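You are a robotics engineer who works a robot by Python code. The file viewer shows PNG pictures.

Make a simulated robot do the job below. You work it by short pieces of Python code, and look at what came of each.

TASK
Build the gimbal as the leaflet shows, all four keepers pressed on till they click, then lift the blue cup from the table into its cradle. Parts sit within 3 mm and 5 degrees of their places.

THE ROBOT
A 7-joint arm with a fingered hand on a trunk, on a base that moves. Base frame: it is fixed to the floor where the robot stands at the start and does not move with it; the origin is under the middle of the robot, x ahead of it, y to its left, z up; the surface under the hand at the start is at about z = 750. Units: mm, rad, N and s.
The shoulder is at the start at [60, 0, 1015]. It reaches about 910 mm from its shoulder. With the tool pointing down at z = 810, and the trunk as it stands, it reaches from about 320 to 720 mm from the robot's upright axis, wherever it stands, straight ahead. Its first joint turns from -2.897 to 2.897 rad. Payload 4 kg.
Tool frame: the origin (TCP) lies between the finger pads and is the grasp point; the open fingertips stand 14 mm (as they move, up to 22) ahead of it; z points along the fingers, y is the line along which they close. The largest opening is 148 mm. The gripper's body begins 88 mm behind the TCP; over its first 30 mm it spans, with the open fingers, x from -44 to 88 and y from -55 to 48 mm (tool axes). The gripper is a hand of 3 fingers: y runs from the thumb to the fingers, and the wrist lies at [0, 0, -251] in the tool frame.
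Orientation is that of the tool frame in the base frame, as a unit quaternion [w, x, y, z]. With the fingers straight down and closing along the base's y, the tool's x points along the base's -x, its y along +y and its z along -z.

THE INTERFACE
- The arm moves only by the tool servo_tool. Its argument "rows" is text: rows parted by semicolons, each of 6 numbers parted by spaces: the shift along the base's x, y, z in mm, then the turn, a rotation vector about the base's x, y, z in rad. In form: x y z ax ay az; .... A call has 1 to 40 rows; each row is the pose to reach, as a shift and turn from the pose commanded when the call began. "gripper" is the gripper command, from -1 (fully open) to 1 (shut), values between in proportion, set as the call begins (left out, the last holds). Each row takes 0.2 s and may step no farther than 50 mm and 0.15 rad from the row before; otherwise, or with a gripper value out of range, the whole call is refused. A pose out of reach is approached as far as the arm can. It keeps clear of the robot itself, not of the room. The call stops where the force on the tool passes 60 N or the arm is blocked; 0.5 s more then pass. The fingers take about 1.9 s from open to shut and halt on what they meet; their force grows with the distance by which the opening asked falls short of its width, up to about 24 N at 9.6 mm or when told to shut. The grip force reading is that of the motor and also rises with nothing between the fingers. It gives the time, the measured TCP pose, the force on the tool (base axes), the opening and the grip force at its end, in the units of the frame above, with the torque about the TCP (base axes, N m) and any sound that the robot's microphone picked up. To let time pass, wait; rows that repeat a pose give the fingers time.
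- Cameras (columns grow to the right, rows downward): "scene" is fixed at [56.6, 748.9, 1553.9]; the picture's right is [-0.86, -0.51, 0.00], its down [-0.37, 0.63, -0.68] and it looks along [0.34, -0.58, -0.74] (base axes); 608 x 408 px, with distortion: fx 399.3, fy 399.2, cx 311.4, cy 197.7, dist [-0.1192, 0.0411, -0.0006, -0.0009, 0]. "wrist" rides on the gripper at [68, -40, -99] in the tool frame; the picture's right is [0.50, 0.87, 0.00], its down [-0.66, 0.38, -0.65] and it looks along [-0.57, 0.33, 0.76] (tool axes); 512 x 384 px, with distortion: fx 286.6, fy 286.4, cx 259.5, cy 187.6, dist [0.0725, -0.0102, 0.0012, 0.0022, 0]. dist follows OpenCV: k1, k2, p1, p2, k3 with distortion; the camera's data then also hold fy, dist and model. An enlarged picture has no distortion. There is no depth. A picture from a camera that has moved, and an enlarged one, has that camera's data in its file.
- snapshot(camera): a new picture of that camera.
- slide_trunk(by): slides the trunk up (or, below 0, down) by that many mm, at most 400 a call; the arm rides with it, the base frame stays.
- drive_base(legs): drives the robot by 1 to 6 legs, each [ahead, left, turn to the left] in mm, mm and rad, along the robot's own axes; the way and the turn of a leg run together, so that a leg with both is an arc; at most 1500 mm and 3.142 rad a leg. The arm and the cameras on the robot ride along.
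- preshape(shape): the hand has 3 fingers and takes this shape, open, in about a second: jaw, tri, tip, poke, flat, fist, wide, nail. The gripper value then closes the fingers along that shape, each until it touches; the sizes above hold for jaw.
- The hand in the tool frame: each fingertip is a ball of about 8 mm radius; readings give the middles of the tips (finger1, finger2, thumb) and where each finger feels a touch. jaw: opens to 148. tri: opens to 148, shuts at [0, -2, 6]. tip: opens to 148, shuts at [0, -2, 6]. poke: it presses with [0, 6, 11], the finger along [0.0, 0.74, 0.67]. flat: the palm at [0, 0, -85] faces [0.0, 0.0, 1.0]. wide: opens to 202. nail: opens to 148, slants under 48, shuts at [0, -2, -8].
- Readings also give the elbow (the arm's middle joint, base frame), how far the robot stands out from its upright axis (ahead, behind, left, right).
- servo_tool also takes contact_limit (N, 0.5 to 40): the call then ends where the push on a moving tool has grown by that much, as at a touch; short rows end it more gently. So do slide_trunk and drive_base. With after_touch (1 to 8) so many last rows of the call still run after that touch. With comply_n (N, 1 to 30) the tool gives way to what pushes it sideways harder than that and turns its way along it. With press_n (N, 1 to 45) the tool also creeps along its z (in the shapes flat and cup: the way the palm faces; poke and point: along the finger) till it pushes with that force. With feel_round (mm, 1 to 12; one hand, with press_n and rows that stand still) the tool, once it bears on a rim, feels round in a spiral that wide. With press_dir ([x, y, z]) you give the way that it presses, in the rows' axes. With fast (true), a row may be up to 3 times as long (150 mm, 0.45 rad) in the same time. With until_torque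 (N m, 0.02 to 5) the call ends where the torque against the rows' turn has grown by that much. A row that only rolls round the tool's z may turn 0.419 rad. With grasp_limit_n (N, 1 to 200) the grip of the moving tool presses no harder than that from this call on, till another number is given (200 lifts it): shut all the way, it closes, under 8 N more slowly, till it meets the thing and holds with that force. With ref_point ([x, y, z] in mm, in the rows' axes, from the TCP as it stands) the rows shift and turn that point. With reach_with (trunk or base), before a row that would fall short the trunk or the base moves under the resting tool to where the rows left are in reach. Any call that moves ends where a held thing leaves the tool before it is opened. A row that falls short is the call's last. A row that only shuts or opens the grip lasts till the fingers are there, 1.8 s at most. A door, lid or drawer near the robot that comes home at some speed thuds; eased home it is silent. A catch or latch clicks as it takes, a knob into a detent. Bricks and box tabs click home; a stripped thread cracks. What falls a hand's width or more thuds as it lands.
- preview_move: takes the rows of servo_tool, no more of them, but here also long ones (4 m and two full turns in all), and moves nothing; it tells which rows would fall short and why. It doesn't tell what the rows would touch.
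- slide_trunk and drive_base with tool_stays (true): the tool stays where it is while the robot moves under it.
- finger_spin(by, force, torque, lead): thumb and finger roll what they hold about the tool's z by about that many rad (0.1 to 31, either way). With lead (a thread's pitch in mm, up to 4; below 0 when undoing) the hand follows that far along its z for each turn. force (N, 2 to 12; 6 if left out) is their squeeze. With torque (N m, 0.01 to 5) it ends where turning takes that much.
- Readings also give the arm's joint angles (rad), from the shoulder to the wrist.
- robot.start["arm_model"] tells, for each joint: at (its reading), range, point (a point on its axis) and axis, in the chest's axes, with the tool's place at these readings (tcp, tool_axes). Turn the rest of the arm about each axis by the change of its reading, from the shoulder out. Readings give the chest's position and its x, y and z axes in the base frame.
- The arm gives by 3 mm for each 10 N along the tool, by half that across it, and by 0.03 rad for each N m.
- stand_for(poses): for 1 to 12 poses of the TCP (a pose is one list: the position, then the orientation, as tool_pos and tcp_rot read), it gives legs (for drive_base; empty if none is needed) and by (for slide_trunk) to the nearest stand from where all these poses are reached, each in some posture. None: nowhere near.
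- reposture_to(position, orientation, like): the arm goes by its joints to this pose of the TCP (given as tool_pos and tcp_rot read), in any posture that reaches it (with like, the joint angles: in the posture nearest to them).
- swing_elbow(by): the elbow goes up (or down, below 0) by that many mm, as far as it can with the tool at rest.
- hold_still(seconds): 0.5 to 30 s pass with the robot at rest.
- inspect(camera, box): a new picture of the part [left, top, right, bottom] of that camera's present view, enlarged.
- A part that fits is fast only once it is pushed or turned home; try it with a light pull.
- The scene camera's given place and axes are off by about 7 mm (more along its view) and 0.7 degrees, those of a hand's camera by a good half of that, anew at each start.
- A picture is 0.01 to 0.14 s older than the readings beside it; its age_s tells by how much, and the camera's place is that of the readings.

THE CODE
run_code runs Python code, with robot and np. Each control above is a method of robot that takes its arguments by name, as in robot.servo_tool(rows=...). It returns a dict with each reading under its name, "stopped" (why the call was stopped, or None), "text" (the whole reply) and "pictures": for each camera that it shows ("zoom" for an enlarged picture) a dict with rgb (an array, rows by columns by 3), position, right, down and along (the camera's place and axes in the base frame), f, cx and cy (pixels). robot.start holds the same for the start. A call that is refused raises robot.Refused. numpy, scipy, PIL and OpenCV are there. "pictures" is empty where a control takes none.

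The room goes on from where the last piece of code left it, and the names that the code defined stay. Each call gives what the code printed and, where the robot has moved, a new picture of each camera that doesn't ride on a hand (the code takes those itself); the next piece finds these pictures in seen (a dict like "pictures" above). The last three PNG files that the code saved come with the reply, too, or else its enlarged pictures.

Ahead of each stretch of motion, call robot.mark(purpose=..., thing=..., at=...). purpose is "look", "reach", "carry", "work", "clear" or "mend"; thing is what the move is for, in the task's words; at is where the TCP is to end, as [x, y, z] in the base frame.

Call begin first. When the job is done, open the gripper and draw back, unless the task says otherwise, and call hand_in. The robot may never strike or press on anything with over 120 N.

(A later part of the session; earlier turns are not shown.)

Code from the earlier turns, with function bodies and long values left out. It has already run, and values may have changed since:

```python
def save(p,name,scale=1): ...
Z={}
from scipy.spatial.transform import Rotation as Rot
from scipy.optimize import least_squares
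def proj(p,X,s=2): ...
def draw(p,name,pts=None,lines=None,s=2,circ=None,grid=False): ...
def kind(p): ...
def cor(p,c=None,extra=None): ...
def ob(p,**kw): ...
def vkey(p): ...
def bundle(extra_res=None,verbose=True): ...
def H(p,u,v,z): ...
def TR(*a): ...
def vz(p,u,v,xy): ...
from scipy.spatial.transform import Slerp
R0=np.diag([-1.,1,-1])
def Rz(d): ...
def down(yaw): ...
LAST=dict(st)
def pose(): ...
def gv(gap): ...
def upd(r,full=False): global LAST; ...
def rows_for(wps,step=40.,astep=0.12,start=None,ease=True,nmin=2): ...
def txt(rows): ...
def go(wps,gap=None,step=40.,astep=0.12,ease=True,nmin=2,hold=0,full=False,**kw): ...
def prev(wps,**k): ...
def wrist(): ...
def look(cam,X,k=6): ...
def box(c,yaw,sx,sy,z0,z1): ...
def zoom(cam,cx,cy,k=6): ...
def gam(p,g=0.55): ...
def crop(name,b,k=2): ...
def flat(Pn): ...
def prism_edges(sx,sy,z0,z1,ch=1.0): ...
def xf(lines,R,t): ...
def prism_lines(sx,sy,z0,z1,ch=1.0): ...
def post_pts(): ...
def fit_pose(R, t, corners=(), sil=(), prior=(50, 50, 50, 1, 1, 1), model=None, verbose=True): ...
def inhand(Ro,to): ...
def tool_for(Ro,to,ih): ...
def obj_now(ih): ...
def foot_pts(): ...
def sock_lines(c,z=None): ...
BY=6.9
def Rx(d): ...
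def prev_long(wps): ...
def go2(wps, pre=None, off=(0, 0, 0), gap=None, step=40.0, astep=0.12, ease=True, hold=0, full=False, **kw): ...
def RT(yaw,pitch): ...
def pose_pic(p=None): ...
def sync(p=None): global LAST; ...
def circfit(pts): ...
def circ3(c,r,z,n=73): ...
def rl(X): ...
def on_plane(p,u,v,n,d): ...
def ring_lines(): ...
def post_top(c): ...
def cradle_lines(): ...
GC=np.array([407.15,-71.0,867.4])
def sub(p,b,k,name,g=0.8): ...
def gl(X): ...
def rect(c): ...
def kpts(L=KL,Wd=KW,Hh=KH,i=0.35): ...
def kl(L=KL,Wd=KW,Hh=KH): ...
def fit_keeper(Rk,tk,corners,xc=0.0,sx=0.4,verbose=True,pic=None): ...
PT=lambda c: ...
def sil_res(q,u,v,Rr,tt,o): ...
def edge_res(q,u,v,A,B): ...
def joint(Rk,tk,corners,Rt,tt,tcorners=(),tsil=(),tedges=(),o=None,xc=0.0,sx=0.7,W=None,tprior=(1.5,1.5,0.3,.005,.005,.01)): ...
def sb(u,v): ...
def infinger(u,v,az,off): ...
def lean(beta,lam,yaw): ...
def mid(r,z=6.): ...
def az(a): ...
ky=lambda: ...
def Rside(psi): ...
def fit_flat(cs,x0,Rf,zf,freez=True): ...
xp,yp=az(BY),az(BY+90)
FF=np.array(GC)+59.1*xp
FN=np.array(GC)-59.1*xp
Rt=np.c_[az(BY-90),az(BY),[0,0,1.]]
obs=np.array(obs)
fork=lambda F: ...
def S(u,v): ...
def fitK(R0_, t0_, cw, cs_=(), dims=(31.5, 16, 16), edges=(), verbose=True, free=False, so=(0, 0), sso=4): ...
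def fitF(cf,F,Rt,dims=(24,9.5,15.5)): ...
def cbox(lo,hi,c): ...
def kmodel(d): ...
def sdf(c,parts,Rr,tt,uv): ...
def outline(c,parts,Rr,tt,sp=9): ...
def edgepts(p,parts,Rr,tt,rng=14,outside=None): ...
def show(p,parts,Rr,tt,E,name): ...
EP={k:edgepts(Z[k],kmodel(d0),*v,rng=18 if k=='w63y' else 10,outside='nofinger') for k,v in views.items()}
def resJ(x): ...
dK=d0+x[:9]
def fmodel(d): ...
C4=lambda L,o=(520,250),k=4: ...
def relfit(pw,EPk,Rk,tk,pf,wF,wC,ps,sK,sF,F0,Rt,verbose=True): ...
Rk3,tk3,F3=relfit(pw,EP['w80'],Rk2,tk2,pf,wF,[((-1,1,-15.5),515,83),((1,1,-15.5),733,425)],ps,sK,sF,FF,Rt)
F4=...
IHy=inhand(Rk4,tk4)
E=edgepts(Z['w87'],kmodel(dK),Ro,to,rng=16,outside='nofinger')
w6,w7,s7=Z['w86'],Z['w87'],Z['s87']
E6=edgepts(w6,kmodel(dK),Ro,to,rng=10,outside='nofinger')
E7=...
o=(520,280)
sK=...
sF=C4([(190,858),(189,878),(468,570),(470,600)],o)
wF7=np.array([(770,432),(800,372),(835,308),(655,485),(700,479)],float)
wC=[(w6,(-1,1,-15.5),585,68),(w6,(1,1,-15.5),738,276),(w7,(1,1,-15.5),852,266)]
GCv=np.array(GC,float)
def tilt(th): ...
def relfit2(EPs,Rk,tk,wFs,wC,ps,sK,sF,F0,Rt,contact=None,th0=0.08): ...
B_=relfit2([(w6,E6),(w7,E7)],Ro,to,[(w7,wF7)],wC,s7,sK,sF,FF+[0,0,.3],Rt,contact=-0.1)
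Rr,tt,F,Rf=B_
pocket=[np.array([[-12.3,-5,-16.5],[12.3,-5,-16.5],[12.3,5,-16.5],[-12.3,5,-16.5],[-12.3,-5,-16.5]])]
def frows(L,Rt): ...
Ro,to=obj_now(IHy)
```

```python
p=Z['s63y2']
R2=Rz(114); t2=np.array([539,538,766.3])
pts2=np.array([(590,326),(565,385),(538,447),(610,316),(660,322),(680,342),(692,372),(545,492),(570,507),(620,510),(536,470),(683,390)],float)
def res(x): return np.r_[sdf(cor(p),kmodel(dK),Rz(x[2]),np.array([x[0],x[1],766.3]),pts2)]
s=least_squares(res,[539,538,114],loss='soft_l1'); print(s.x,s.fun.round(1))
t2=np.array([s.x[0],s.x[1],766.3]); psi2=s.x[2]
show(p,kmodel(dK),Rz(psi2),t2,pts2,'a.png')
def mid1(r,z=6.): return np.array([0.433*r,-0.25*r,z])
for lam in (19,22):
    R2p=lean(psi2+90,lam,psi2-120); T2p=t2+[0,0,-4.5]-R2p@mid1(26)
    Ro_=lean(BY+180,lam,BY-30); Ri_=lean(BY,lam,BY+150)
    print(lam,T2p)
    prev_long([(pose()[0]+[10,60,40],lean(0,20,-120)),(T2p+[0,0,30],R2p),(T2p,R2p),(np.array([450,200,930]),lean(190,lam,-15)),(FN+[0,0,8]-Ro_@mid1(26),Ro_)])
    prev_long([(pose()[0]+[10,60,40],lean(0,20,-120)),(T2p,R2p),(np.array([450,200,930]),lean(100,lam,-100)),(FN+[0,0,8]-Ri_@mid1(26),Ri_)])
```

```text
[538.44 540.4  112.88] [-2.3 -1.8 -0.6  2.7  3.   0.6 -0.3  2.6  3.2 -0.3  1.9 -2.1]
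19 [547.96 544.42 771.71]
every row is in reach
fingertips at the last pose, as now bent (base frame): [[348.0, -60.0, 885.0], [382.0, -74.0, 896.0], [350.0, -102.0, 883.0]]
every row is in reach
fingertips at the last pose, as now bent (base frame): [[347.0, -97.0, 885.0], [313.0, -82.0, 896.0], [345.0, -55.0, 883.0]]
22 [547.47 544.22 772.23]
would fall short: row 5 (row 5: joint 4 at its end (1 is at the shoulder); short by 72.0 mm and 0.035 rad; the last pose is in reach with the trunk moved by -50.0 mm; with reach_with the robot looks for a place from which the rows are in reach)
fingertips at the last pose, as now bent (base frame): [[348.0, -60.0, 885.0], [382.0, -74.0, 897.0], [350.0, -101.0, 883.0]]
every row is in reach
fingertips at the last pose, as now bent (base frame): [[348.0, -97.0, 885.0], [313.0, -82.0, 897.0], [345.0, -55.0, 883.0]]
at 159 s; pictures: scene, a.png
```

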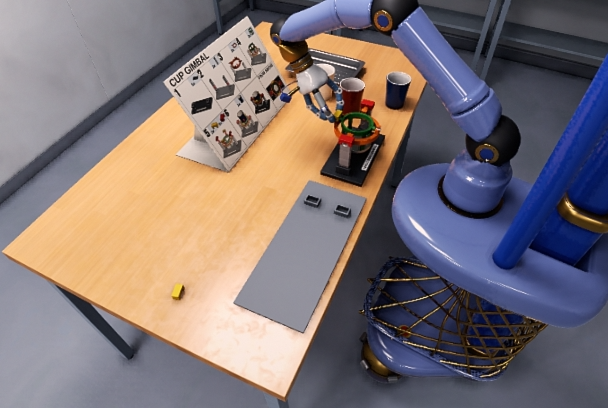

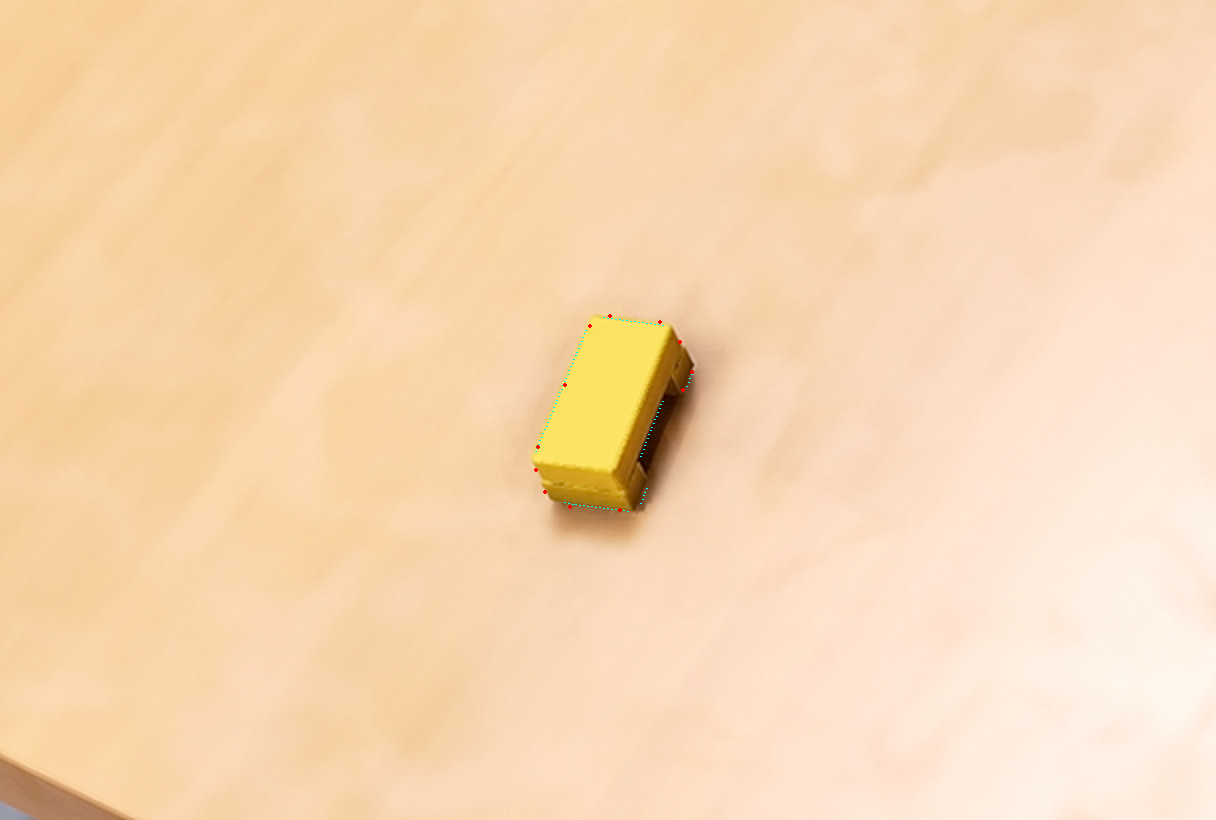

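```python
t=sync(); R=pose()[1]
robot.mark(purpose='clear',thing='first yellow keeper',at=[float(x) for x in t+[6,3,30]])
go2([(t+[6,3,30],None)],pre=2,gap=52,step=12)
Z['w91']=look('wrist',F3+[0,0,0],3.5); save(gam(Z['w91'],0.7),'a.png',2)
Z['s91']=look('scene',np.array(GC),5); draw(cor(Z['s91']),'b.png',lines=fork(FN))
```

```text
t 161.7 pos [489.9 -58.5 910.5] rpy [ -15.96  -28.06 -141.49] F [-0.7, 0.2, -0.9] M [0.0, -0.02, -0.01] gap 51.5 grip 0.0 stop None {"joints allow a turn about the tool's z of": [2.793, -4.538]}
at 162 s; pictures: scene, a.png, b.png
```

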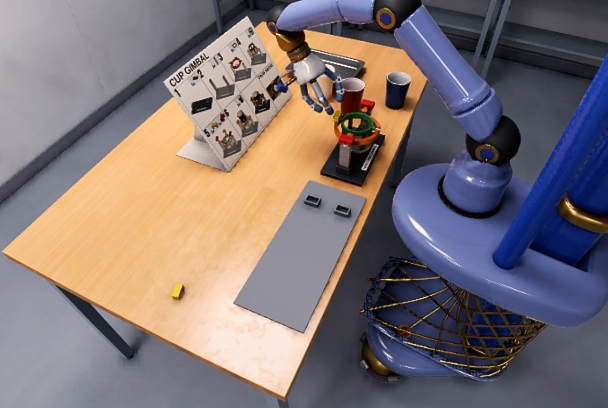

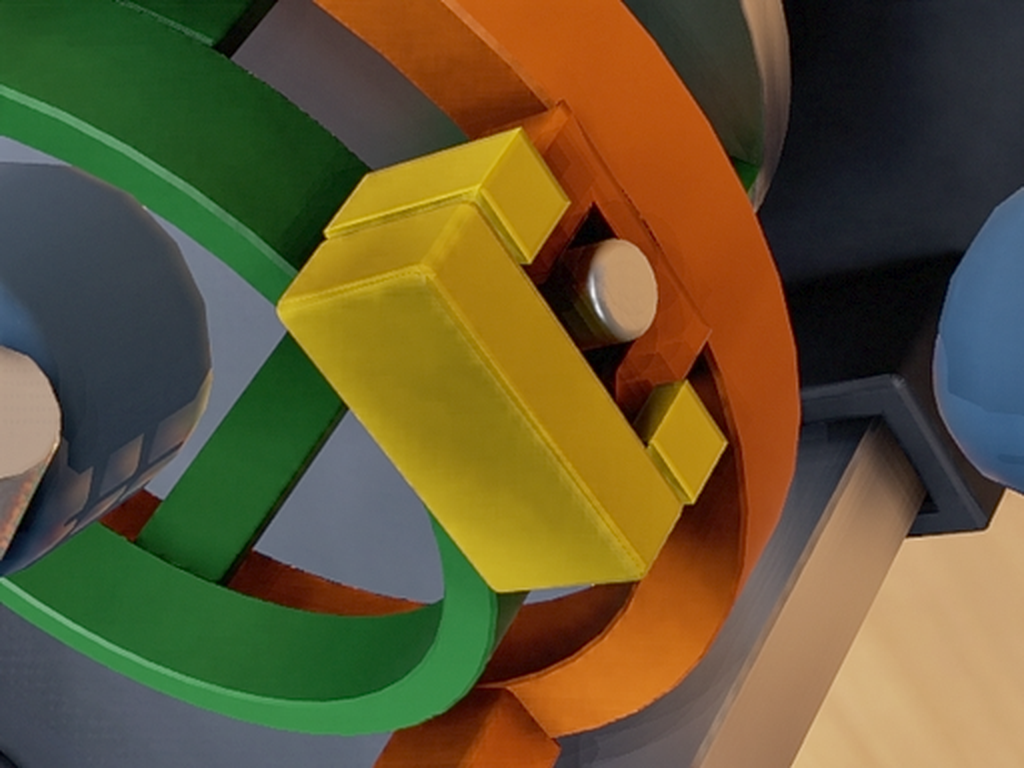

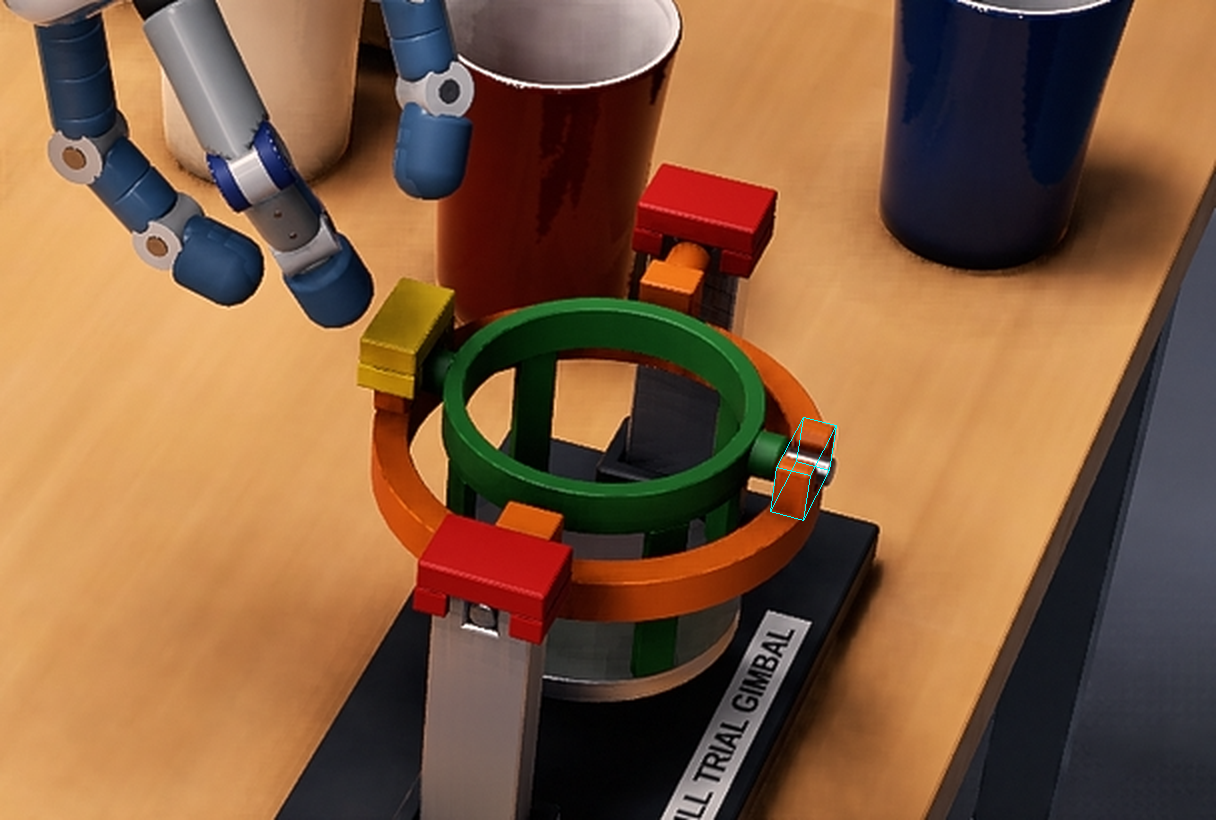

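```python
R2p=lean(psi2+90,22,psi2-120); cm=np.array([0.866*12.3,-0.5*12.3,6.])
T2p=t2+[0,0,-4.2]-R2p@cm
robot.mark(purpose='reach',thing='second yellow keeper',at=[float(x) for x in T2p])
t=sync(); R=pose()[1]; sl=Slerp([0,1],Rot.from_matrix([R,R2p]))
wps=[(np.array([508,20,935.]),sl(0.15).as_matrix()),(np.array([525,330,900.]),sl(0.68).as_matrix()),(T2p+[-8,-14,60],sl(0.96).as_matrix()),(T2p+[-2,-2,24],R2p)]
prev(wps,step=42,astep=0.135)
```

```text
every row is in reach
fingertips at the last pose, as now bent (base frame): [[520.0, 562.0, 785.0], [574.0, 554.0, 804.0], [542.0, 508.0, 785.0]]
at 162 s; pictures: scene
```

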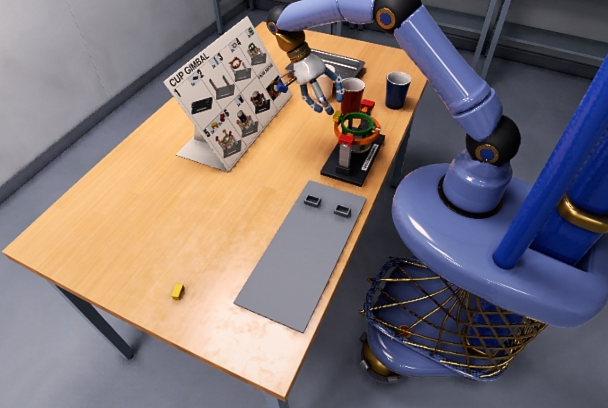

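```python
go(wps,gap=46,step=42,astep=0.135)
print(LAST['joint angles'],LAST['fingertips'],LAST['trunk travel left (down, up)'])
Z['w93']=look('wrist',t2+[0,0,-6],3.2); Rk=Rz(psi2); tk=t2
E=edgepts(Z['w93'],kmodel(dK),Rk,tk,rng=24,outside='nofinger'); show(Z['w93'],kmodel(dK),Rk,tk,E,'a.png')
```

```text
t 166.4 pos [542.8 541.1 796. ] rpy [ 11.39 -18.97  -8.8 ] F [-0.1, -0.1, 0.0] M [0.02, 0.0, -0.01] gap 45.3 grip 0.1 stop None {"joints allow a turn about the tool's z of": [3.491, -2.793]}
[-0.784, 1.206, 0.349, 0.74, -0.62, 0.939, -0.29] [[26.9, 15.2, 5.5], [-26.8, 14.9, 6.7], [0.2, -31.6, 6.8]] [-450.0, 140.0]
at 166 s; pictures: scene, a.png
```

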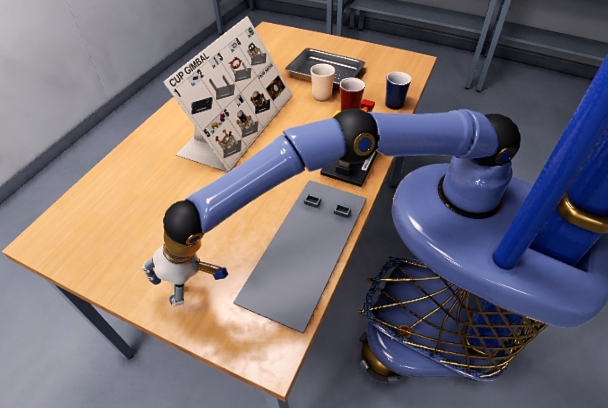

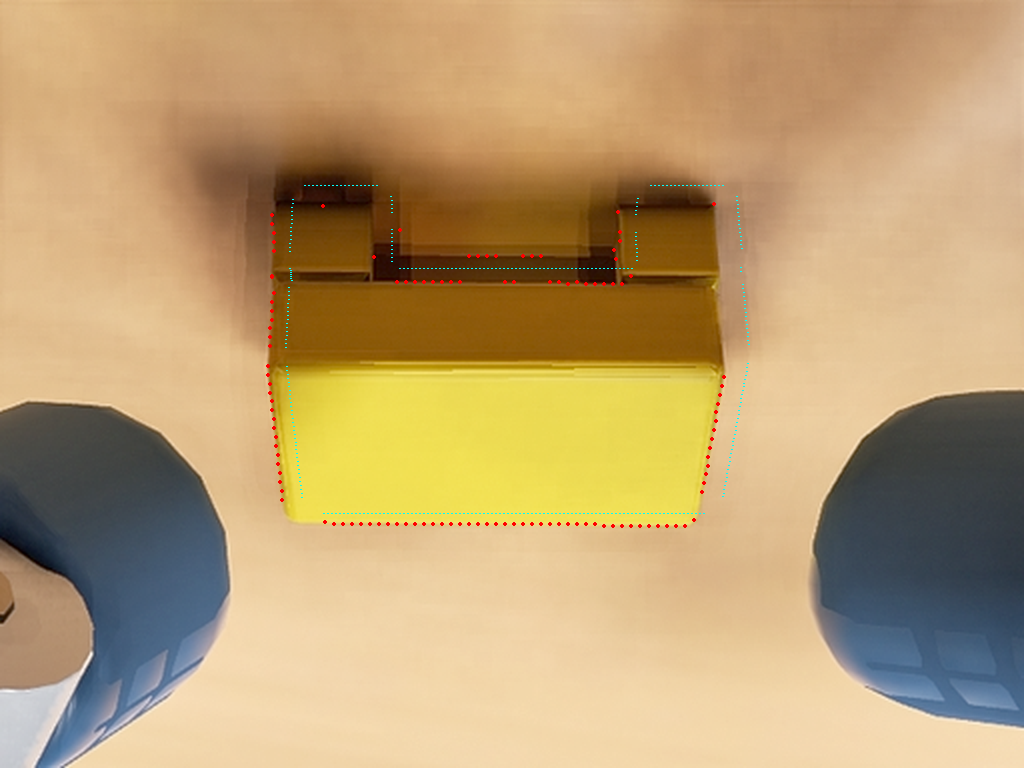

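```python
def fitsil(p,E,Rk,tk,flat=False,sc=1.007):
    pk=[V*sc for V in kmodel(dK)]; c=cor(p)
    def res(x):
        out=[sdf(c,pk,Rot.from_rotvec(x[3:]).as_matrix()@Rk,tk+x[:3],E)/3,x[:3]/10]
        if flat: out+=[x[3:5]/0.008,[(tk[2]+x[2]-766.4)/1.5]]
        else: out+=[x[3:]/0.2]
        return np.concatenate(out)
    s=least_squares(res,np.zeros(6),x_scale=[1,1,1,.02,.02,.02],loss='soft_l1'); print('rms',np.std(s.fun[:len(E)]),'dx',s.x[:3],np.degrees(s.x[3:]))
    return Rot.from_rotvec(s.x[3:]).as_matrix()@Rk,tk+s.x[:3]
p=Z['w93']; E2=np.vstack([[q for q in E if not(390<q[0]<560 and q[1]<270)],[(290,205),(320,205),(350,206),(640,207),(670,207),(700,206),(716,230),(718,260),(721,320),(373,225),(372,250)]])
Rk,tk=fitsil(p,E2,Rz(psi2),t2+az(psi2-180)*1.5,flat=True); print(tk)
show(p,kmodel(dK),Rk,tk,E2,'a.png')
sync(p); t,R=pose(); tips=np.array(LAST['fingertips'])@R.T+t; print('tips in keeper',(tips-tk)@Rk)
psi2=np.degrees(np.arctan2(Rk[1,0],Rk[0,0])); R2p=lean(psi2+90,22,psi2-120); T2p=tk+[0,0,-4.6]-R2p@cm; print(psi2,T2p-t)
```

```text
rms 0.7419563005258153 dx [ 2.27  1.06 -1.09] [ 0.17 -0.25 -0.37]
[541.29 540.08 765.21]
tips in keeper [[ 27.02   8.75  19.26]
 [  0.32 -34.98  35.4 ]
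 [-26.86   8.01  17.94]]
112.50680164038063 [  5.07   1.57 -24.65]
at 166 s; pictures: a.png
```

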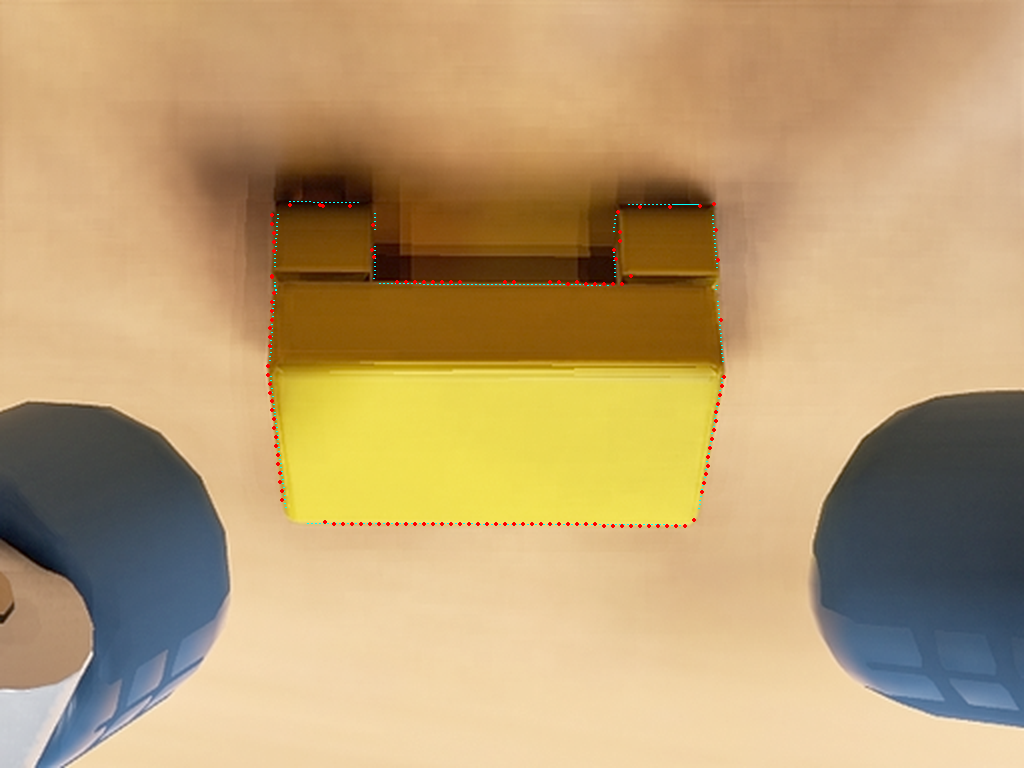

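```python
T2=T2p+[0,0,0.5]
go([(T2+[0,0,10],R2p),(T2,R2p)],step=7,contact_limit=2)
Z['w95']=look('wrist',tk+[0,0,-6],2.6); p=Z['w95']
E=edgepts(p,kmodel(dK),Rk,tk,rng=16,outside='nofinger'); Rk,tk=fitsil(p,E,Rk,tk,flat=True); show(p,kmodel(dK),Rk,tk,E,'a.png')
sync(p); t,R=pose(); tips=np.array(LAST['fingertips'])@R.T+t; print(tk,'tips in keeper',(tips-tk)@Rk)
```

```text
t 167.9 pos [548.5 543.3 773. ] rpy [ 11.33 -18.81  -9.24] F [1.4, 0.1, -0.2] M [-0.03, 0.02, -0.04] gap 45.3 grip 0.1 stop None {"joints allow a turn about the tool's z of": [3.491, -2.793]}
rms 0.2750995919995636 dx [-2.9  -1.15 -0.82] [-0.02  0.13 -0.06]
[538.39 538.93 764.39] tips in keeper [[ 26.17   2.08  -4.53]
 [ -0.9  -41.47  11.47]
 [-27.71   1.79  -5.88]]
at 168 s; pictures: scene, a.png
```

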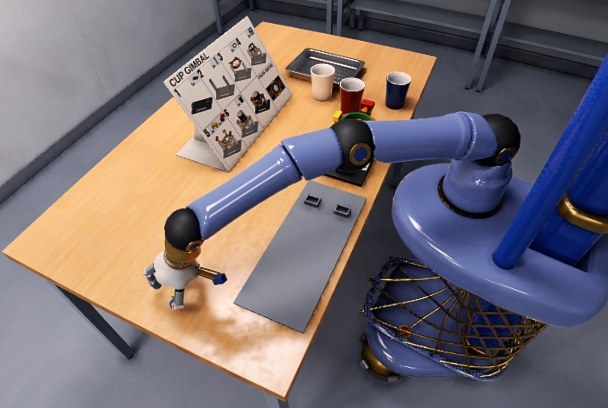

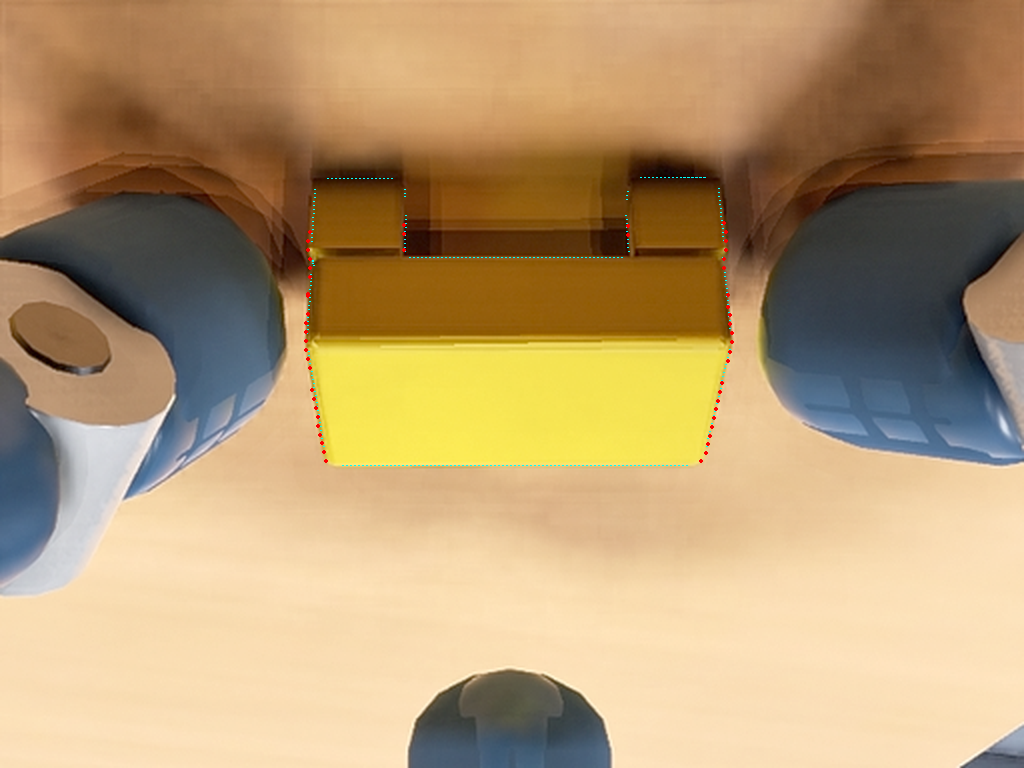

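```python
r=upd(robot.servo_tool(rows='0 0 0 0 0 0; 0 0 0 0 0 0; 0 0 0 0 0 0',gripper=gv(32),grasp_limit_n=6))
print(LAST['fingertips'])
Z['w96']=look('wrist',tk+[0,0,-6],3.0); p=Z['w96']; sync(p); t,R=pose()
IH0=(Z['w95'],Rk,tk)
t5,R5=pose_pic(Z['w95']); tk=tk+(t-t5)
E=edgepts(p,kmodel(dK),Rk,tk,rng=16,outside='nofinger'); show(p,kmodel(dK),Rk,tk,E,'a.png')
if LAST.get('touch'): print([(np.array(x)@R.T+t-tk)@Rk for x in LAST['touch'] if x is not None])
```

```text
t 169.4 pos [548.6 543.1 772.9] rpy [ 11.35 -18.8   -9.36] F [-0.8, 0.2, -0.4] M [0.02, 0.01, 0.01] gap 32.5 grip 2.3 stop None {'mean force': [0.14, 0.16, 0.1], 'touch': [[18.9, 9.1, 5.8], None, [3.4, -18.9, 5.6]], "joints allow a turn about the tool's z of": [3.491, -2.793]}
[[21.5, 14.0, 6.0], [-16.9, 10.1, 4.4], [0.3, -24.6, 5.4]]
[array([16.89, -1.65, -3.39]), array([-15.11,  -1.07,  -3.44])]
at 169 s; pictures: scene, a.png
```

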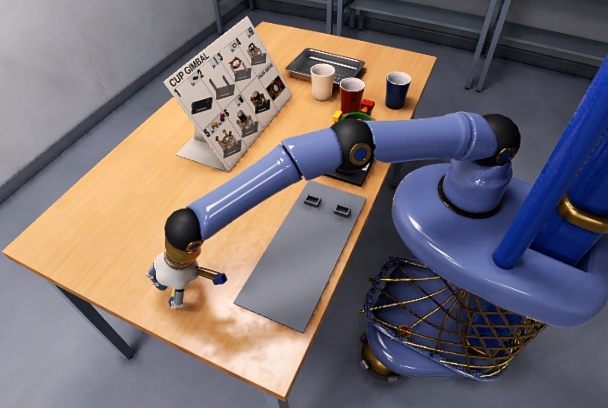

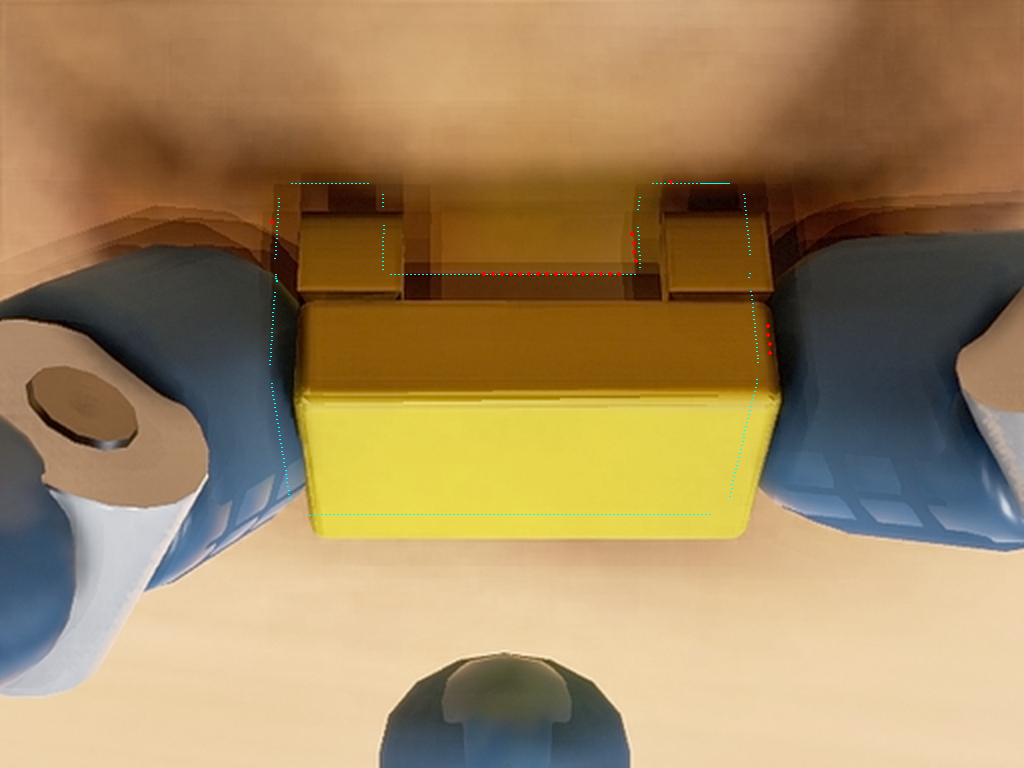

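```python
def linres(c,Rr,tt,LN,sc=1.007):
    out=[]
    for A,B,u,v in LN:
        A_,B_=proj(c,np.array([A,B],float)*sc@Rr.T+tt); n=(B_-A_)[::-1]*[1,-1]; n/=np.linalg.norm(n); out.append((np.array([u,v])-A_)@n)
    return np.array(out)
a1,b1,h1,c1=dK[:4]
def topedge(s): return ((-a1,s*(b1-c1),0),(a1,s*(b1-c1),0))
def sideedge(s): return ((-a1,s*b1,-c1),(a1,s*b1,-c1))
def fitsil2(p,E,LN,Rk,tk,sc=1.007,pr=0.2):
    pk=[V*sc for V in kmodel(dK)]; c=cor(p)
    def res(x):
        Rr=Rot.from_rotvec(x[3:]).as_matrix()@Rk; tt=tk+x[:3]
        return np.concatenate([sdf(c,pk,Rr,tt,E)/2,linres(c,Rr,tt,LN)/2,x[:3]/10,x[3:]/pr])
    s=least_squares(res,np.zeros(6),x_scale=[1,1,1,.02,.02,.02],loss='soft_l1'); print('res',s.fun[:-6].round(1),'\nd (keeper axes)',Rk.T@s.x[:3],np.degrees(Rk.T@s.x[3:]),'sd',np.sqrt(np.diag(np.linalg.pinv(s.jac.T@s.jac)))*[1,1,1,57,57,57])
    return Rot.from_rotvec(s.x[3:]).as_matrix()@Rk,tk+s.x[:3]
p=Z['w96']
E=np.array([(320,211),(380,211),(690,211),(750,211),(404,225),(403,280),(663,225),(665,280),(301,230),(299,280),(767,230),(771,280),(450,301),(550,301),(630,301),(340,538),(530,538),(720,538),(308,500),(311,520),(756,495),(751,520)],float)
LN=[(*topedge(1),350,404),(*topedge(1),730,406),(*sideedge(1),350,391),(*sideedge(1),730,392)]
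Rk,tk=fitsil2(p,E,LN,Rk,tk); show(p,kmodel(dK),Rk,tk,E,'a.png')
sync(p); IHy=inhand(Rk,tk)
Rt=np.c_[az(BY-90),az(BY),[0,0,1.]]   # keeper y (camera side) points inward at the near fork
Tq,Rq=tool_for(Rt,FN+[0,0,16.5+12],IHy); print(Tq,Rq[:,2],Rot.from_matrix(Rq@R0.T).as_euler('xyz',degrees=True))
t,R=pose()
def spin(R,a): return Rz(a)@R
dpsi=(BY-90)-psi2; print(dpsi)
wps=[(t+[-2,-2,28],spin(R,-3)),(np.array([490,400,890.]),spin(R,dpsi*0.3)),(np.array([400,130,960.]),spin(R,dpsi*0.68)),(Tq+[2,25,38],spin(Rq,10)),(Tq,Rq)]
prev(wps,step=42,astep=0.135)
rows=rows_for(wps,step=42,astep=0.135); print(len(rows))
hp=[((68,-40,-99),20),((0,0,-100),48),((43,25,-42),14),((-43,25,-42),14),((0,-50,-42),14),((21,13,5),11),((-17,10,6),11),((0,-26,6),11),(tuple(IHy[1]+IHy[0]@[0,0,-8]),14)]
obs=np.vstack([obs,FF+[0,0,6],FN-[0,0,4]])
for r_ in rows[-14:]:
    Rr=Rot.from_rotvec(r_[3:]).as_matrix()@R; tt=t+r_[:3]
    dd=[np.linalg.norm(obs-(tt+Rr@np.array(c_)),axis=1).min()-rad-6 for c_,rad in hp]
    print(tt.round(0),(tt-251*Rr[:,2]).round(0),int(np.argmin(dd)),round(min(dd)))
```

```text
res [-0.5 -0.5 -0.5 -0.5 -0.7 -1.2 -0.9 -2.1  0.6 -0.2  0.3 -0.  -0.1 -0.   0.  -0.3 -0.6 -0.9  0.1  0.2 -0.2  0.2  1.4  0.7 -0.4 -0.6] 
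d (keeper axes) [ 1.5  -1.82  0.8 ] [-0.59 -0.62  0.56] sd [0.24 0.17 0.21 0.91 0.55 1.06]
[339.58 -77.21 909.49] [-0.36 -0.03 -0.93] [ 10.41 -18.49 154.81]
-195.60680164038064
would fall short: row 25, 26, 27, 28 (row 25: joint 6, 7 at its end (1 is at the shoulder); short by 2.0 mm and 0.436 rad; another posture of the arm reaches the last pose; with reach_with the robot looks for a place from which the rows are in reach)
fingertips at the last pose, as now bent (base frame): [[351.0, -99.0, 901.0], [320.0, -80.0, 914.0], [346.0, -55.0, 902.0]]
28
[433. 233. 946.] [ 421.  325. 1179.] 6 192
[424. 204. 952.] [ 424.  297. 1185.] 6 166
[415. 175. 957.] [ 427.  267. 1190.] 6 143
[406. 147. 960.] [ 430.  237. 1192.] 6 121
[397. 120. 960.] [ 433.  206. 1193.] 6 103
[387.  93. 960.] [ 434.  173. 1193.] 5 86
[377.  65. 959.] [ 434.  138. 1192.] 5 67
[367.  38. 958.] [ 433.  102. 1191.] 8 53
[357.  12. 956.] [ 431.   65. 1190.] 8 48
[349. -14. 953.] [ 430.   29. 1187.] 8 53
[344. -37. 950.] [ 429.   -6. 1184.] 8 50
[341. -59. 943.] [ 429.  -39. 1177.] 8 41
[340. -72. 920.] [ 430.  -61. 1154.] 8 16
[340. -77. 909.] [ 430.  -70. 1144.] 8 4
at 169 s; pictures: scene, a.png
```

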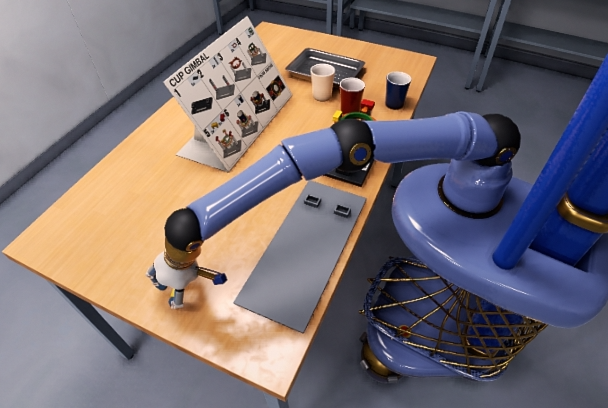

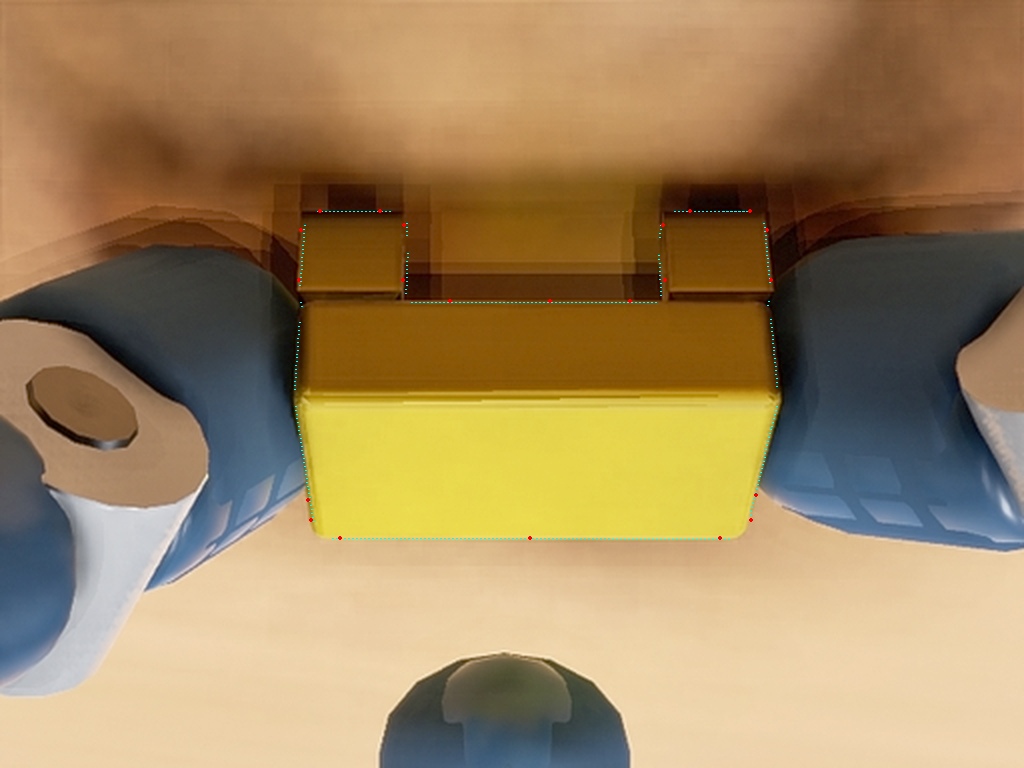

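```python
def trial(name,wps,**k):
    rows=rows_for(wps,**k); r=robot.preview_move(rows=txt(rows)); print(name,len(rows),r['text'].split('\n')[0][:260])
trial('late turn',[(t+[-2,-2,28],R),(np.array([470,350,900.]),spin(R,dpsi*0.15)),(np.array([400,100,960.]),spin(R,dpsi*0.55)),(Tq+[2,15,38],spin(Rq,12)),(Tq,Rq)],step=42,astep=0.135)
sl=Slerp([0,1],Rot.from_matrix([spin(R,dpsi*0.5),Rq]))
trial('upright middle',[(t+[-2,-2,28],R),(np.array([470,370,900.]),lean(200,10,-55)),(np.array([410,130,960.]),down(-130)),(Tq+[2,25,38],lean(BY,17,-195)),(Tq,Rq)],step=42,astep=0.135)
trial('upright middle far',[(t+[-2,-2,28],R),(np.array([490,370,900.]),lean(200,12,-55)),(np.array([470,130,960.]),down(-130)),(Tq+[25,25,45],lean(BY,15,-195)),(Tq,Rq)],step=42,astep=0.135)
trial('early turn',[(t+[-2,-2,28],R),(np.array([470,400,900.]),lean(200,10,-85)),(np.array([420,200,960.]),down(-165)),(Tq+[2,25,38],lean(BY,18,-201)),(Tq,Rq)],step=42,astep=0.135)
Rt_o=Rz(180)@Rt; To,Rqo=tool_for(Rt_o,FN+[0,0,16.5+12],IHy)
trial('outer',[(t+[-2,-2,28],R),(np.array([470,350,900.]),R),(To+[2,25,38],Rqo),(To,Rqo),(To-[0,0,18],Rqo)],step=42,astep=0.135)
```

```text
late turn 32 would fall short: row 29, 30, 31, 32 (row 29: joint 6, 7 at its end (1 is at the shoulder); short by 2.0 mm and 0.506 rad; another posture of the arm reaches the last pose; with reach_with the robot looks for a place from which the rows are in reach)
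upright middle 29 would fall short: row 26, 27, 28, 29 (row 26: joint 2, 6, 7 at its end (1 is at the shoulder); short by 2.0 mm and 0.419 rad; another posture of the arm reaches the last pose; with reach_with the robot looks for a place from which the rows are in reach)
upright middle far 29 would fall short: row 26, 27, 28, 29 (row 26: joint 2, 6, 7 at its end (1 is at the shoulder); short by 3.0 mm and 0.454 rad; another posture of the arm reaches the last pose; with reach_with the robot looks for a place from which the rows are in reach)
early turn 31 would fall short: row 27, 28, 29, 30, 31 (row 27: joint 2, 6, 7 at its end (1 is at the shoulder); short by 2.0 mm and 0.209 rad; another posture of the arm reaches the last pose; with reach_with the robot looks for a place from which the rows are in reach)
outer 21 would fall short: row 21 (row 21: joint 4 at its end (1 is at the shoulder); short by 12.0 mm and 0.0 rad; the last pose is in reach with the trunk moved by -50.0 mm; with reach_with the robot looks for a place from which the rows are in reach)
at 169 s; pictures: scene
```

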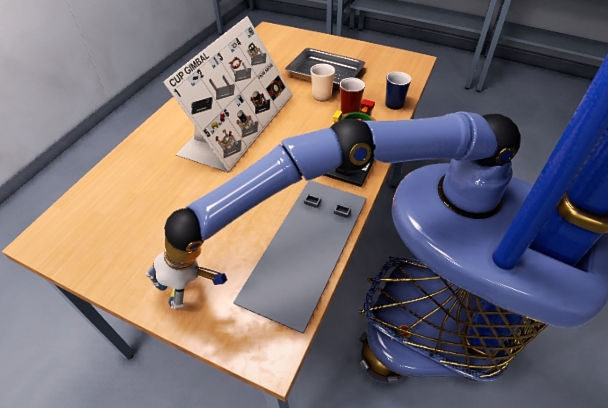

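```python
_rf=rows_for
def rows_for(*a,**k):
    rows=_rf(*a,**k); pv=np.zeros(3)
    for r_ in rows:
        v=r_[3:].copy(); n=np.linalg.norm(v)
        if n>1e-6:
            v2=v*(1-2*np.pi/n)
            if np.linalg.norm(v2-pv)<np.linalg.norm(v-pv): r_[3:]=v2
        pv=r_[3:].copy()
    return rows
trial('orig',wps,step=42,astep=0.135)
wpsB=[(t+[-2,-2,28],spin(R,-2)),(np.array([485,380,895.]),lean(160,13,-62)),(np.array([405,125,955.]),lean(60,10,-140)),(Tq+[2,25,38],lean(BY+8,18,-194)),(Tq,Rq)]
trial('upright',wpsB,step=42,astep=0.135)
print(rows_for(wpsB,step=42,astep=0.135)[-7:].round(2))
```

```text
orig 28 every row is in reach
upright 28 every row is in reach
[[-179.09 -505.98  182.88    0.13    0.15   -2.76]
 [-189.41 -531.64  181.81    0.13    0.13   -2.9 ]
 [-198.12 -556.33  180.32    0.12    0.1    -3.03]
 [-204.37 -579.59  178.36    0.11    0.07   -3.16]
 [-207.45 -600.85  172.69    0.08    0.04   -3.29]
 [-208.57 -614.05  149.57    0.04    0.03   -3.38]
 [-208.78 -619.5   138.71    0.02    0.03   -3.42]]
at 169 s; pictures: scene
```

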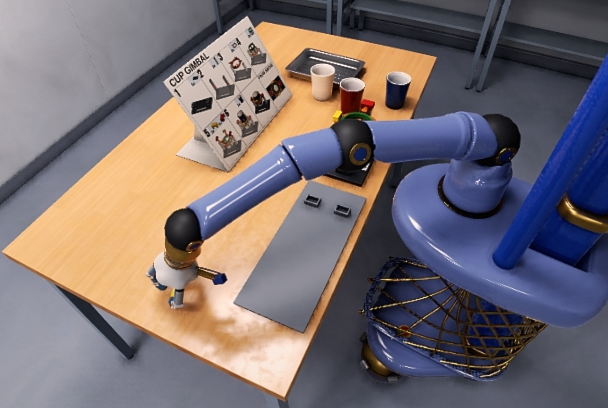

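```python
robot.mark(purpose='carry',thing='second yellow keeper',at=[float(x) for x in Tq-[0,0,18]])
go(wps,step=42,astep=0.135)
print(LAST['joint angles'],LAST['elbow'],LAST['fingertips'])
Ro,to=obj_now(IHy)
Z['w100']=look('wrist',FN+[0,0,8],2.6); sync(Z['w100']); Ro,to=obj_now(IHy); print(Rt.T@(to-FN))
draw(cor(gam(Z['w100'],0.7)),'a.png',lines=xf(box((0,0),0,31.6,17,-16.5,0),Ro,to)+fork(FN))
Z['s100']=look('scene',FN+[0,0,8],6); draw(cor(Z['s100']),'b.png',lines=xf(box((0,0),0,31.6,17,-16.5,0),Ro,to)+fork(FN))
```

```text
t 175.5 pos [339.1 -78.8 912.2] rpy [ 10.41 -18.64 154.68] F [0.8, -0.8, 0.0] M [-0.01, -0.02, 0.02] gap 32.8 grip 3.5 stop None {'touch': [[18.8, 8.8, 5.1], None, [3.6, -18.9, 6.5]], "joints allow a turn about the tool's z of": [2.443, -4.887]}
[-0.229, 0.251, -0.471, 2.079, -0.005, 1.189, 1.737] [176.2, 10.1, 1335.4] [[21.6, 14.1, 5.4], [-14.4, 7.9, 2.5], [0.3, -24.6, 5.4]]
[ 1.36 -0.33 30.75]
at 176 s; pictures: scene, a.png, b.png
```

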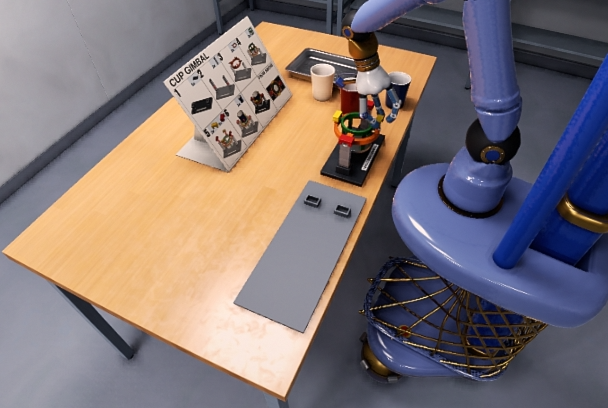

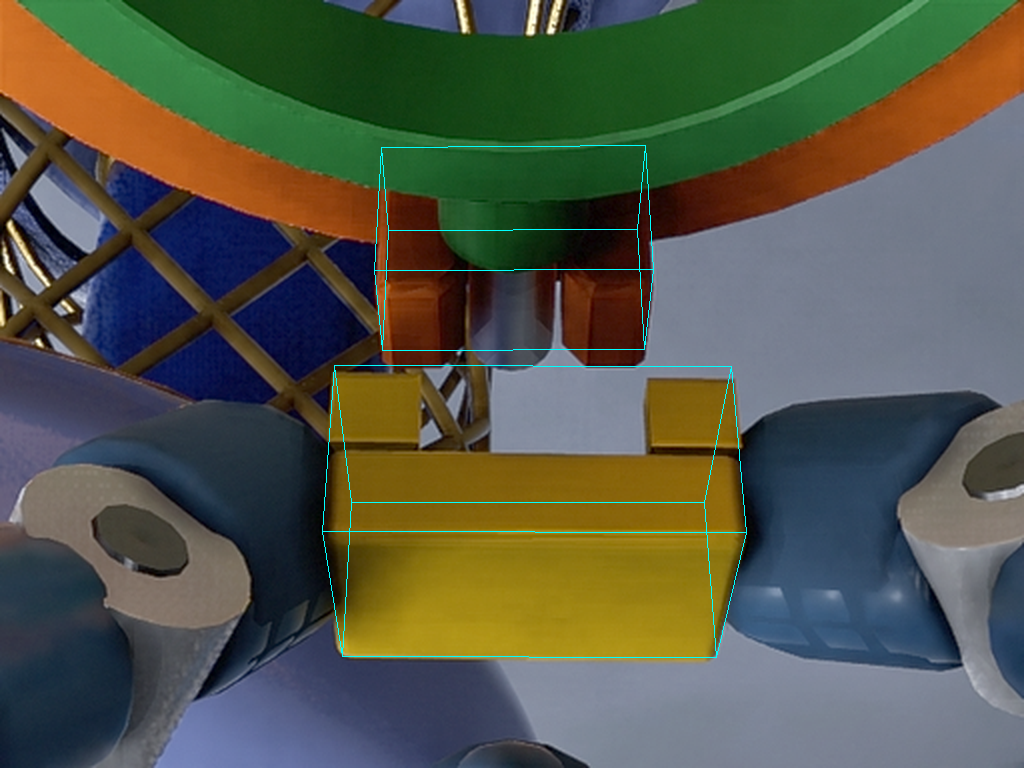

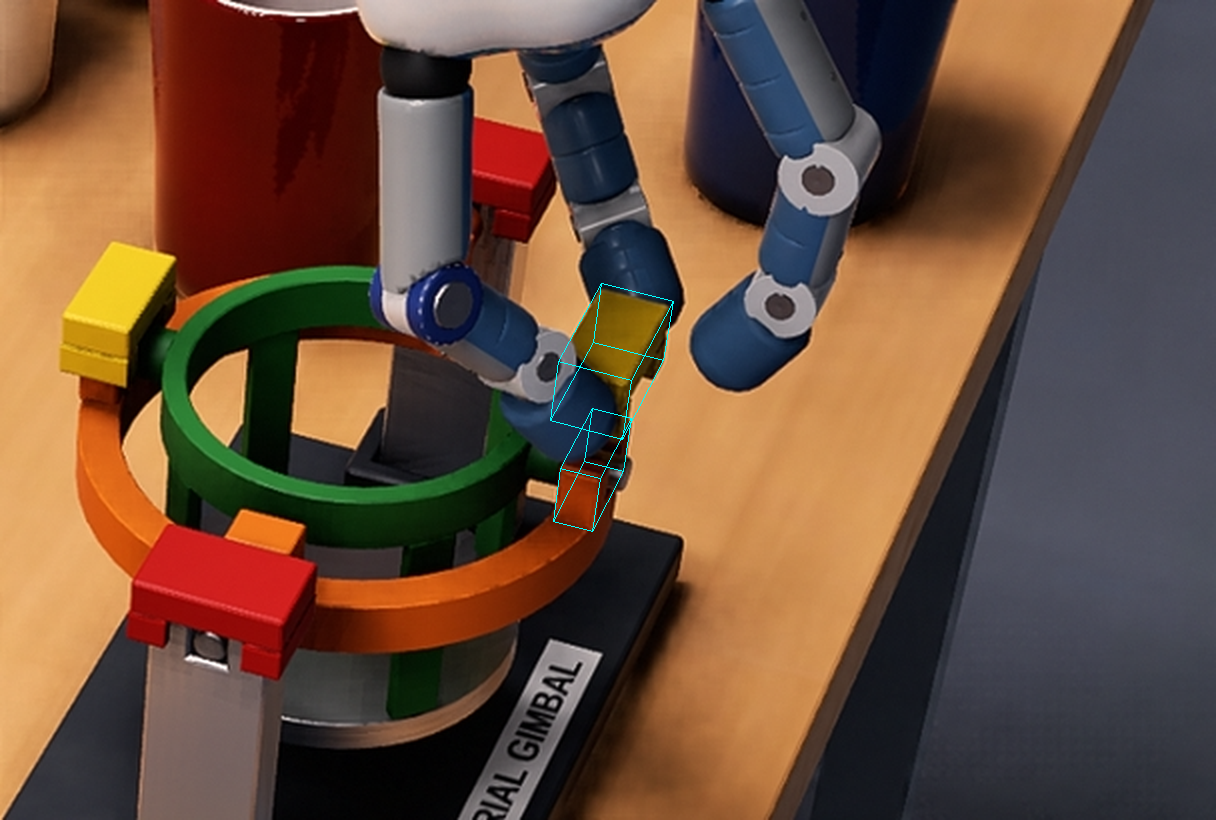

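```python
Z['w101']=look('wrist',FN+[0,0,12],4); save(gam(Z['w101'],0.6),'a.png',2)
sub(Z['s100'],(520,270,720,550),4,'b.png',0.6)
```

```text
at 176 s; pictures: a.png, b.png
```

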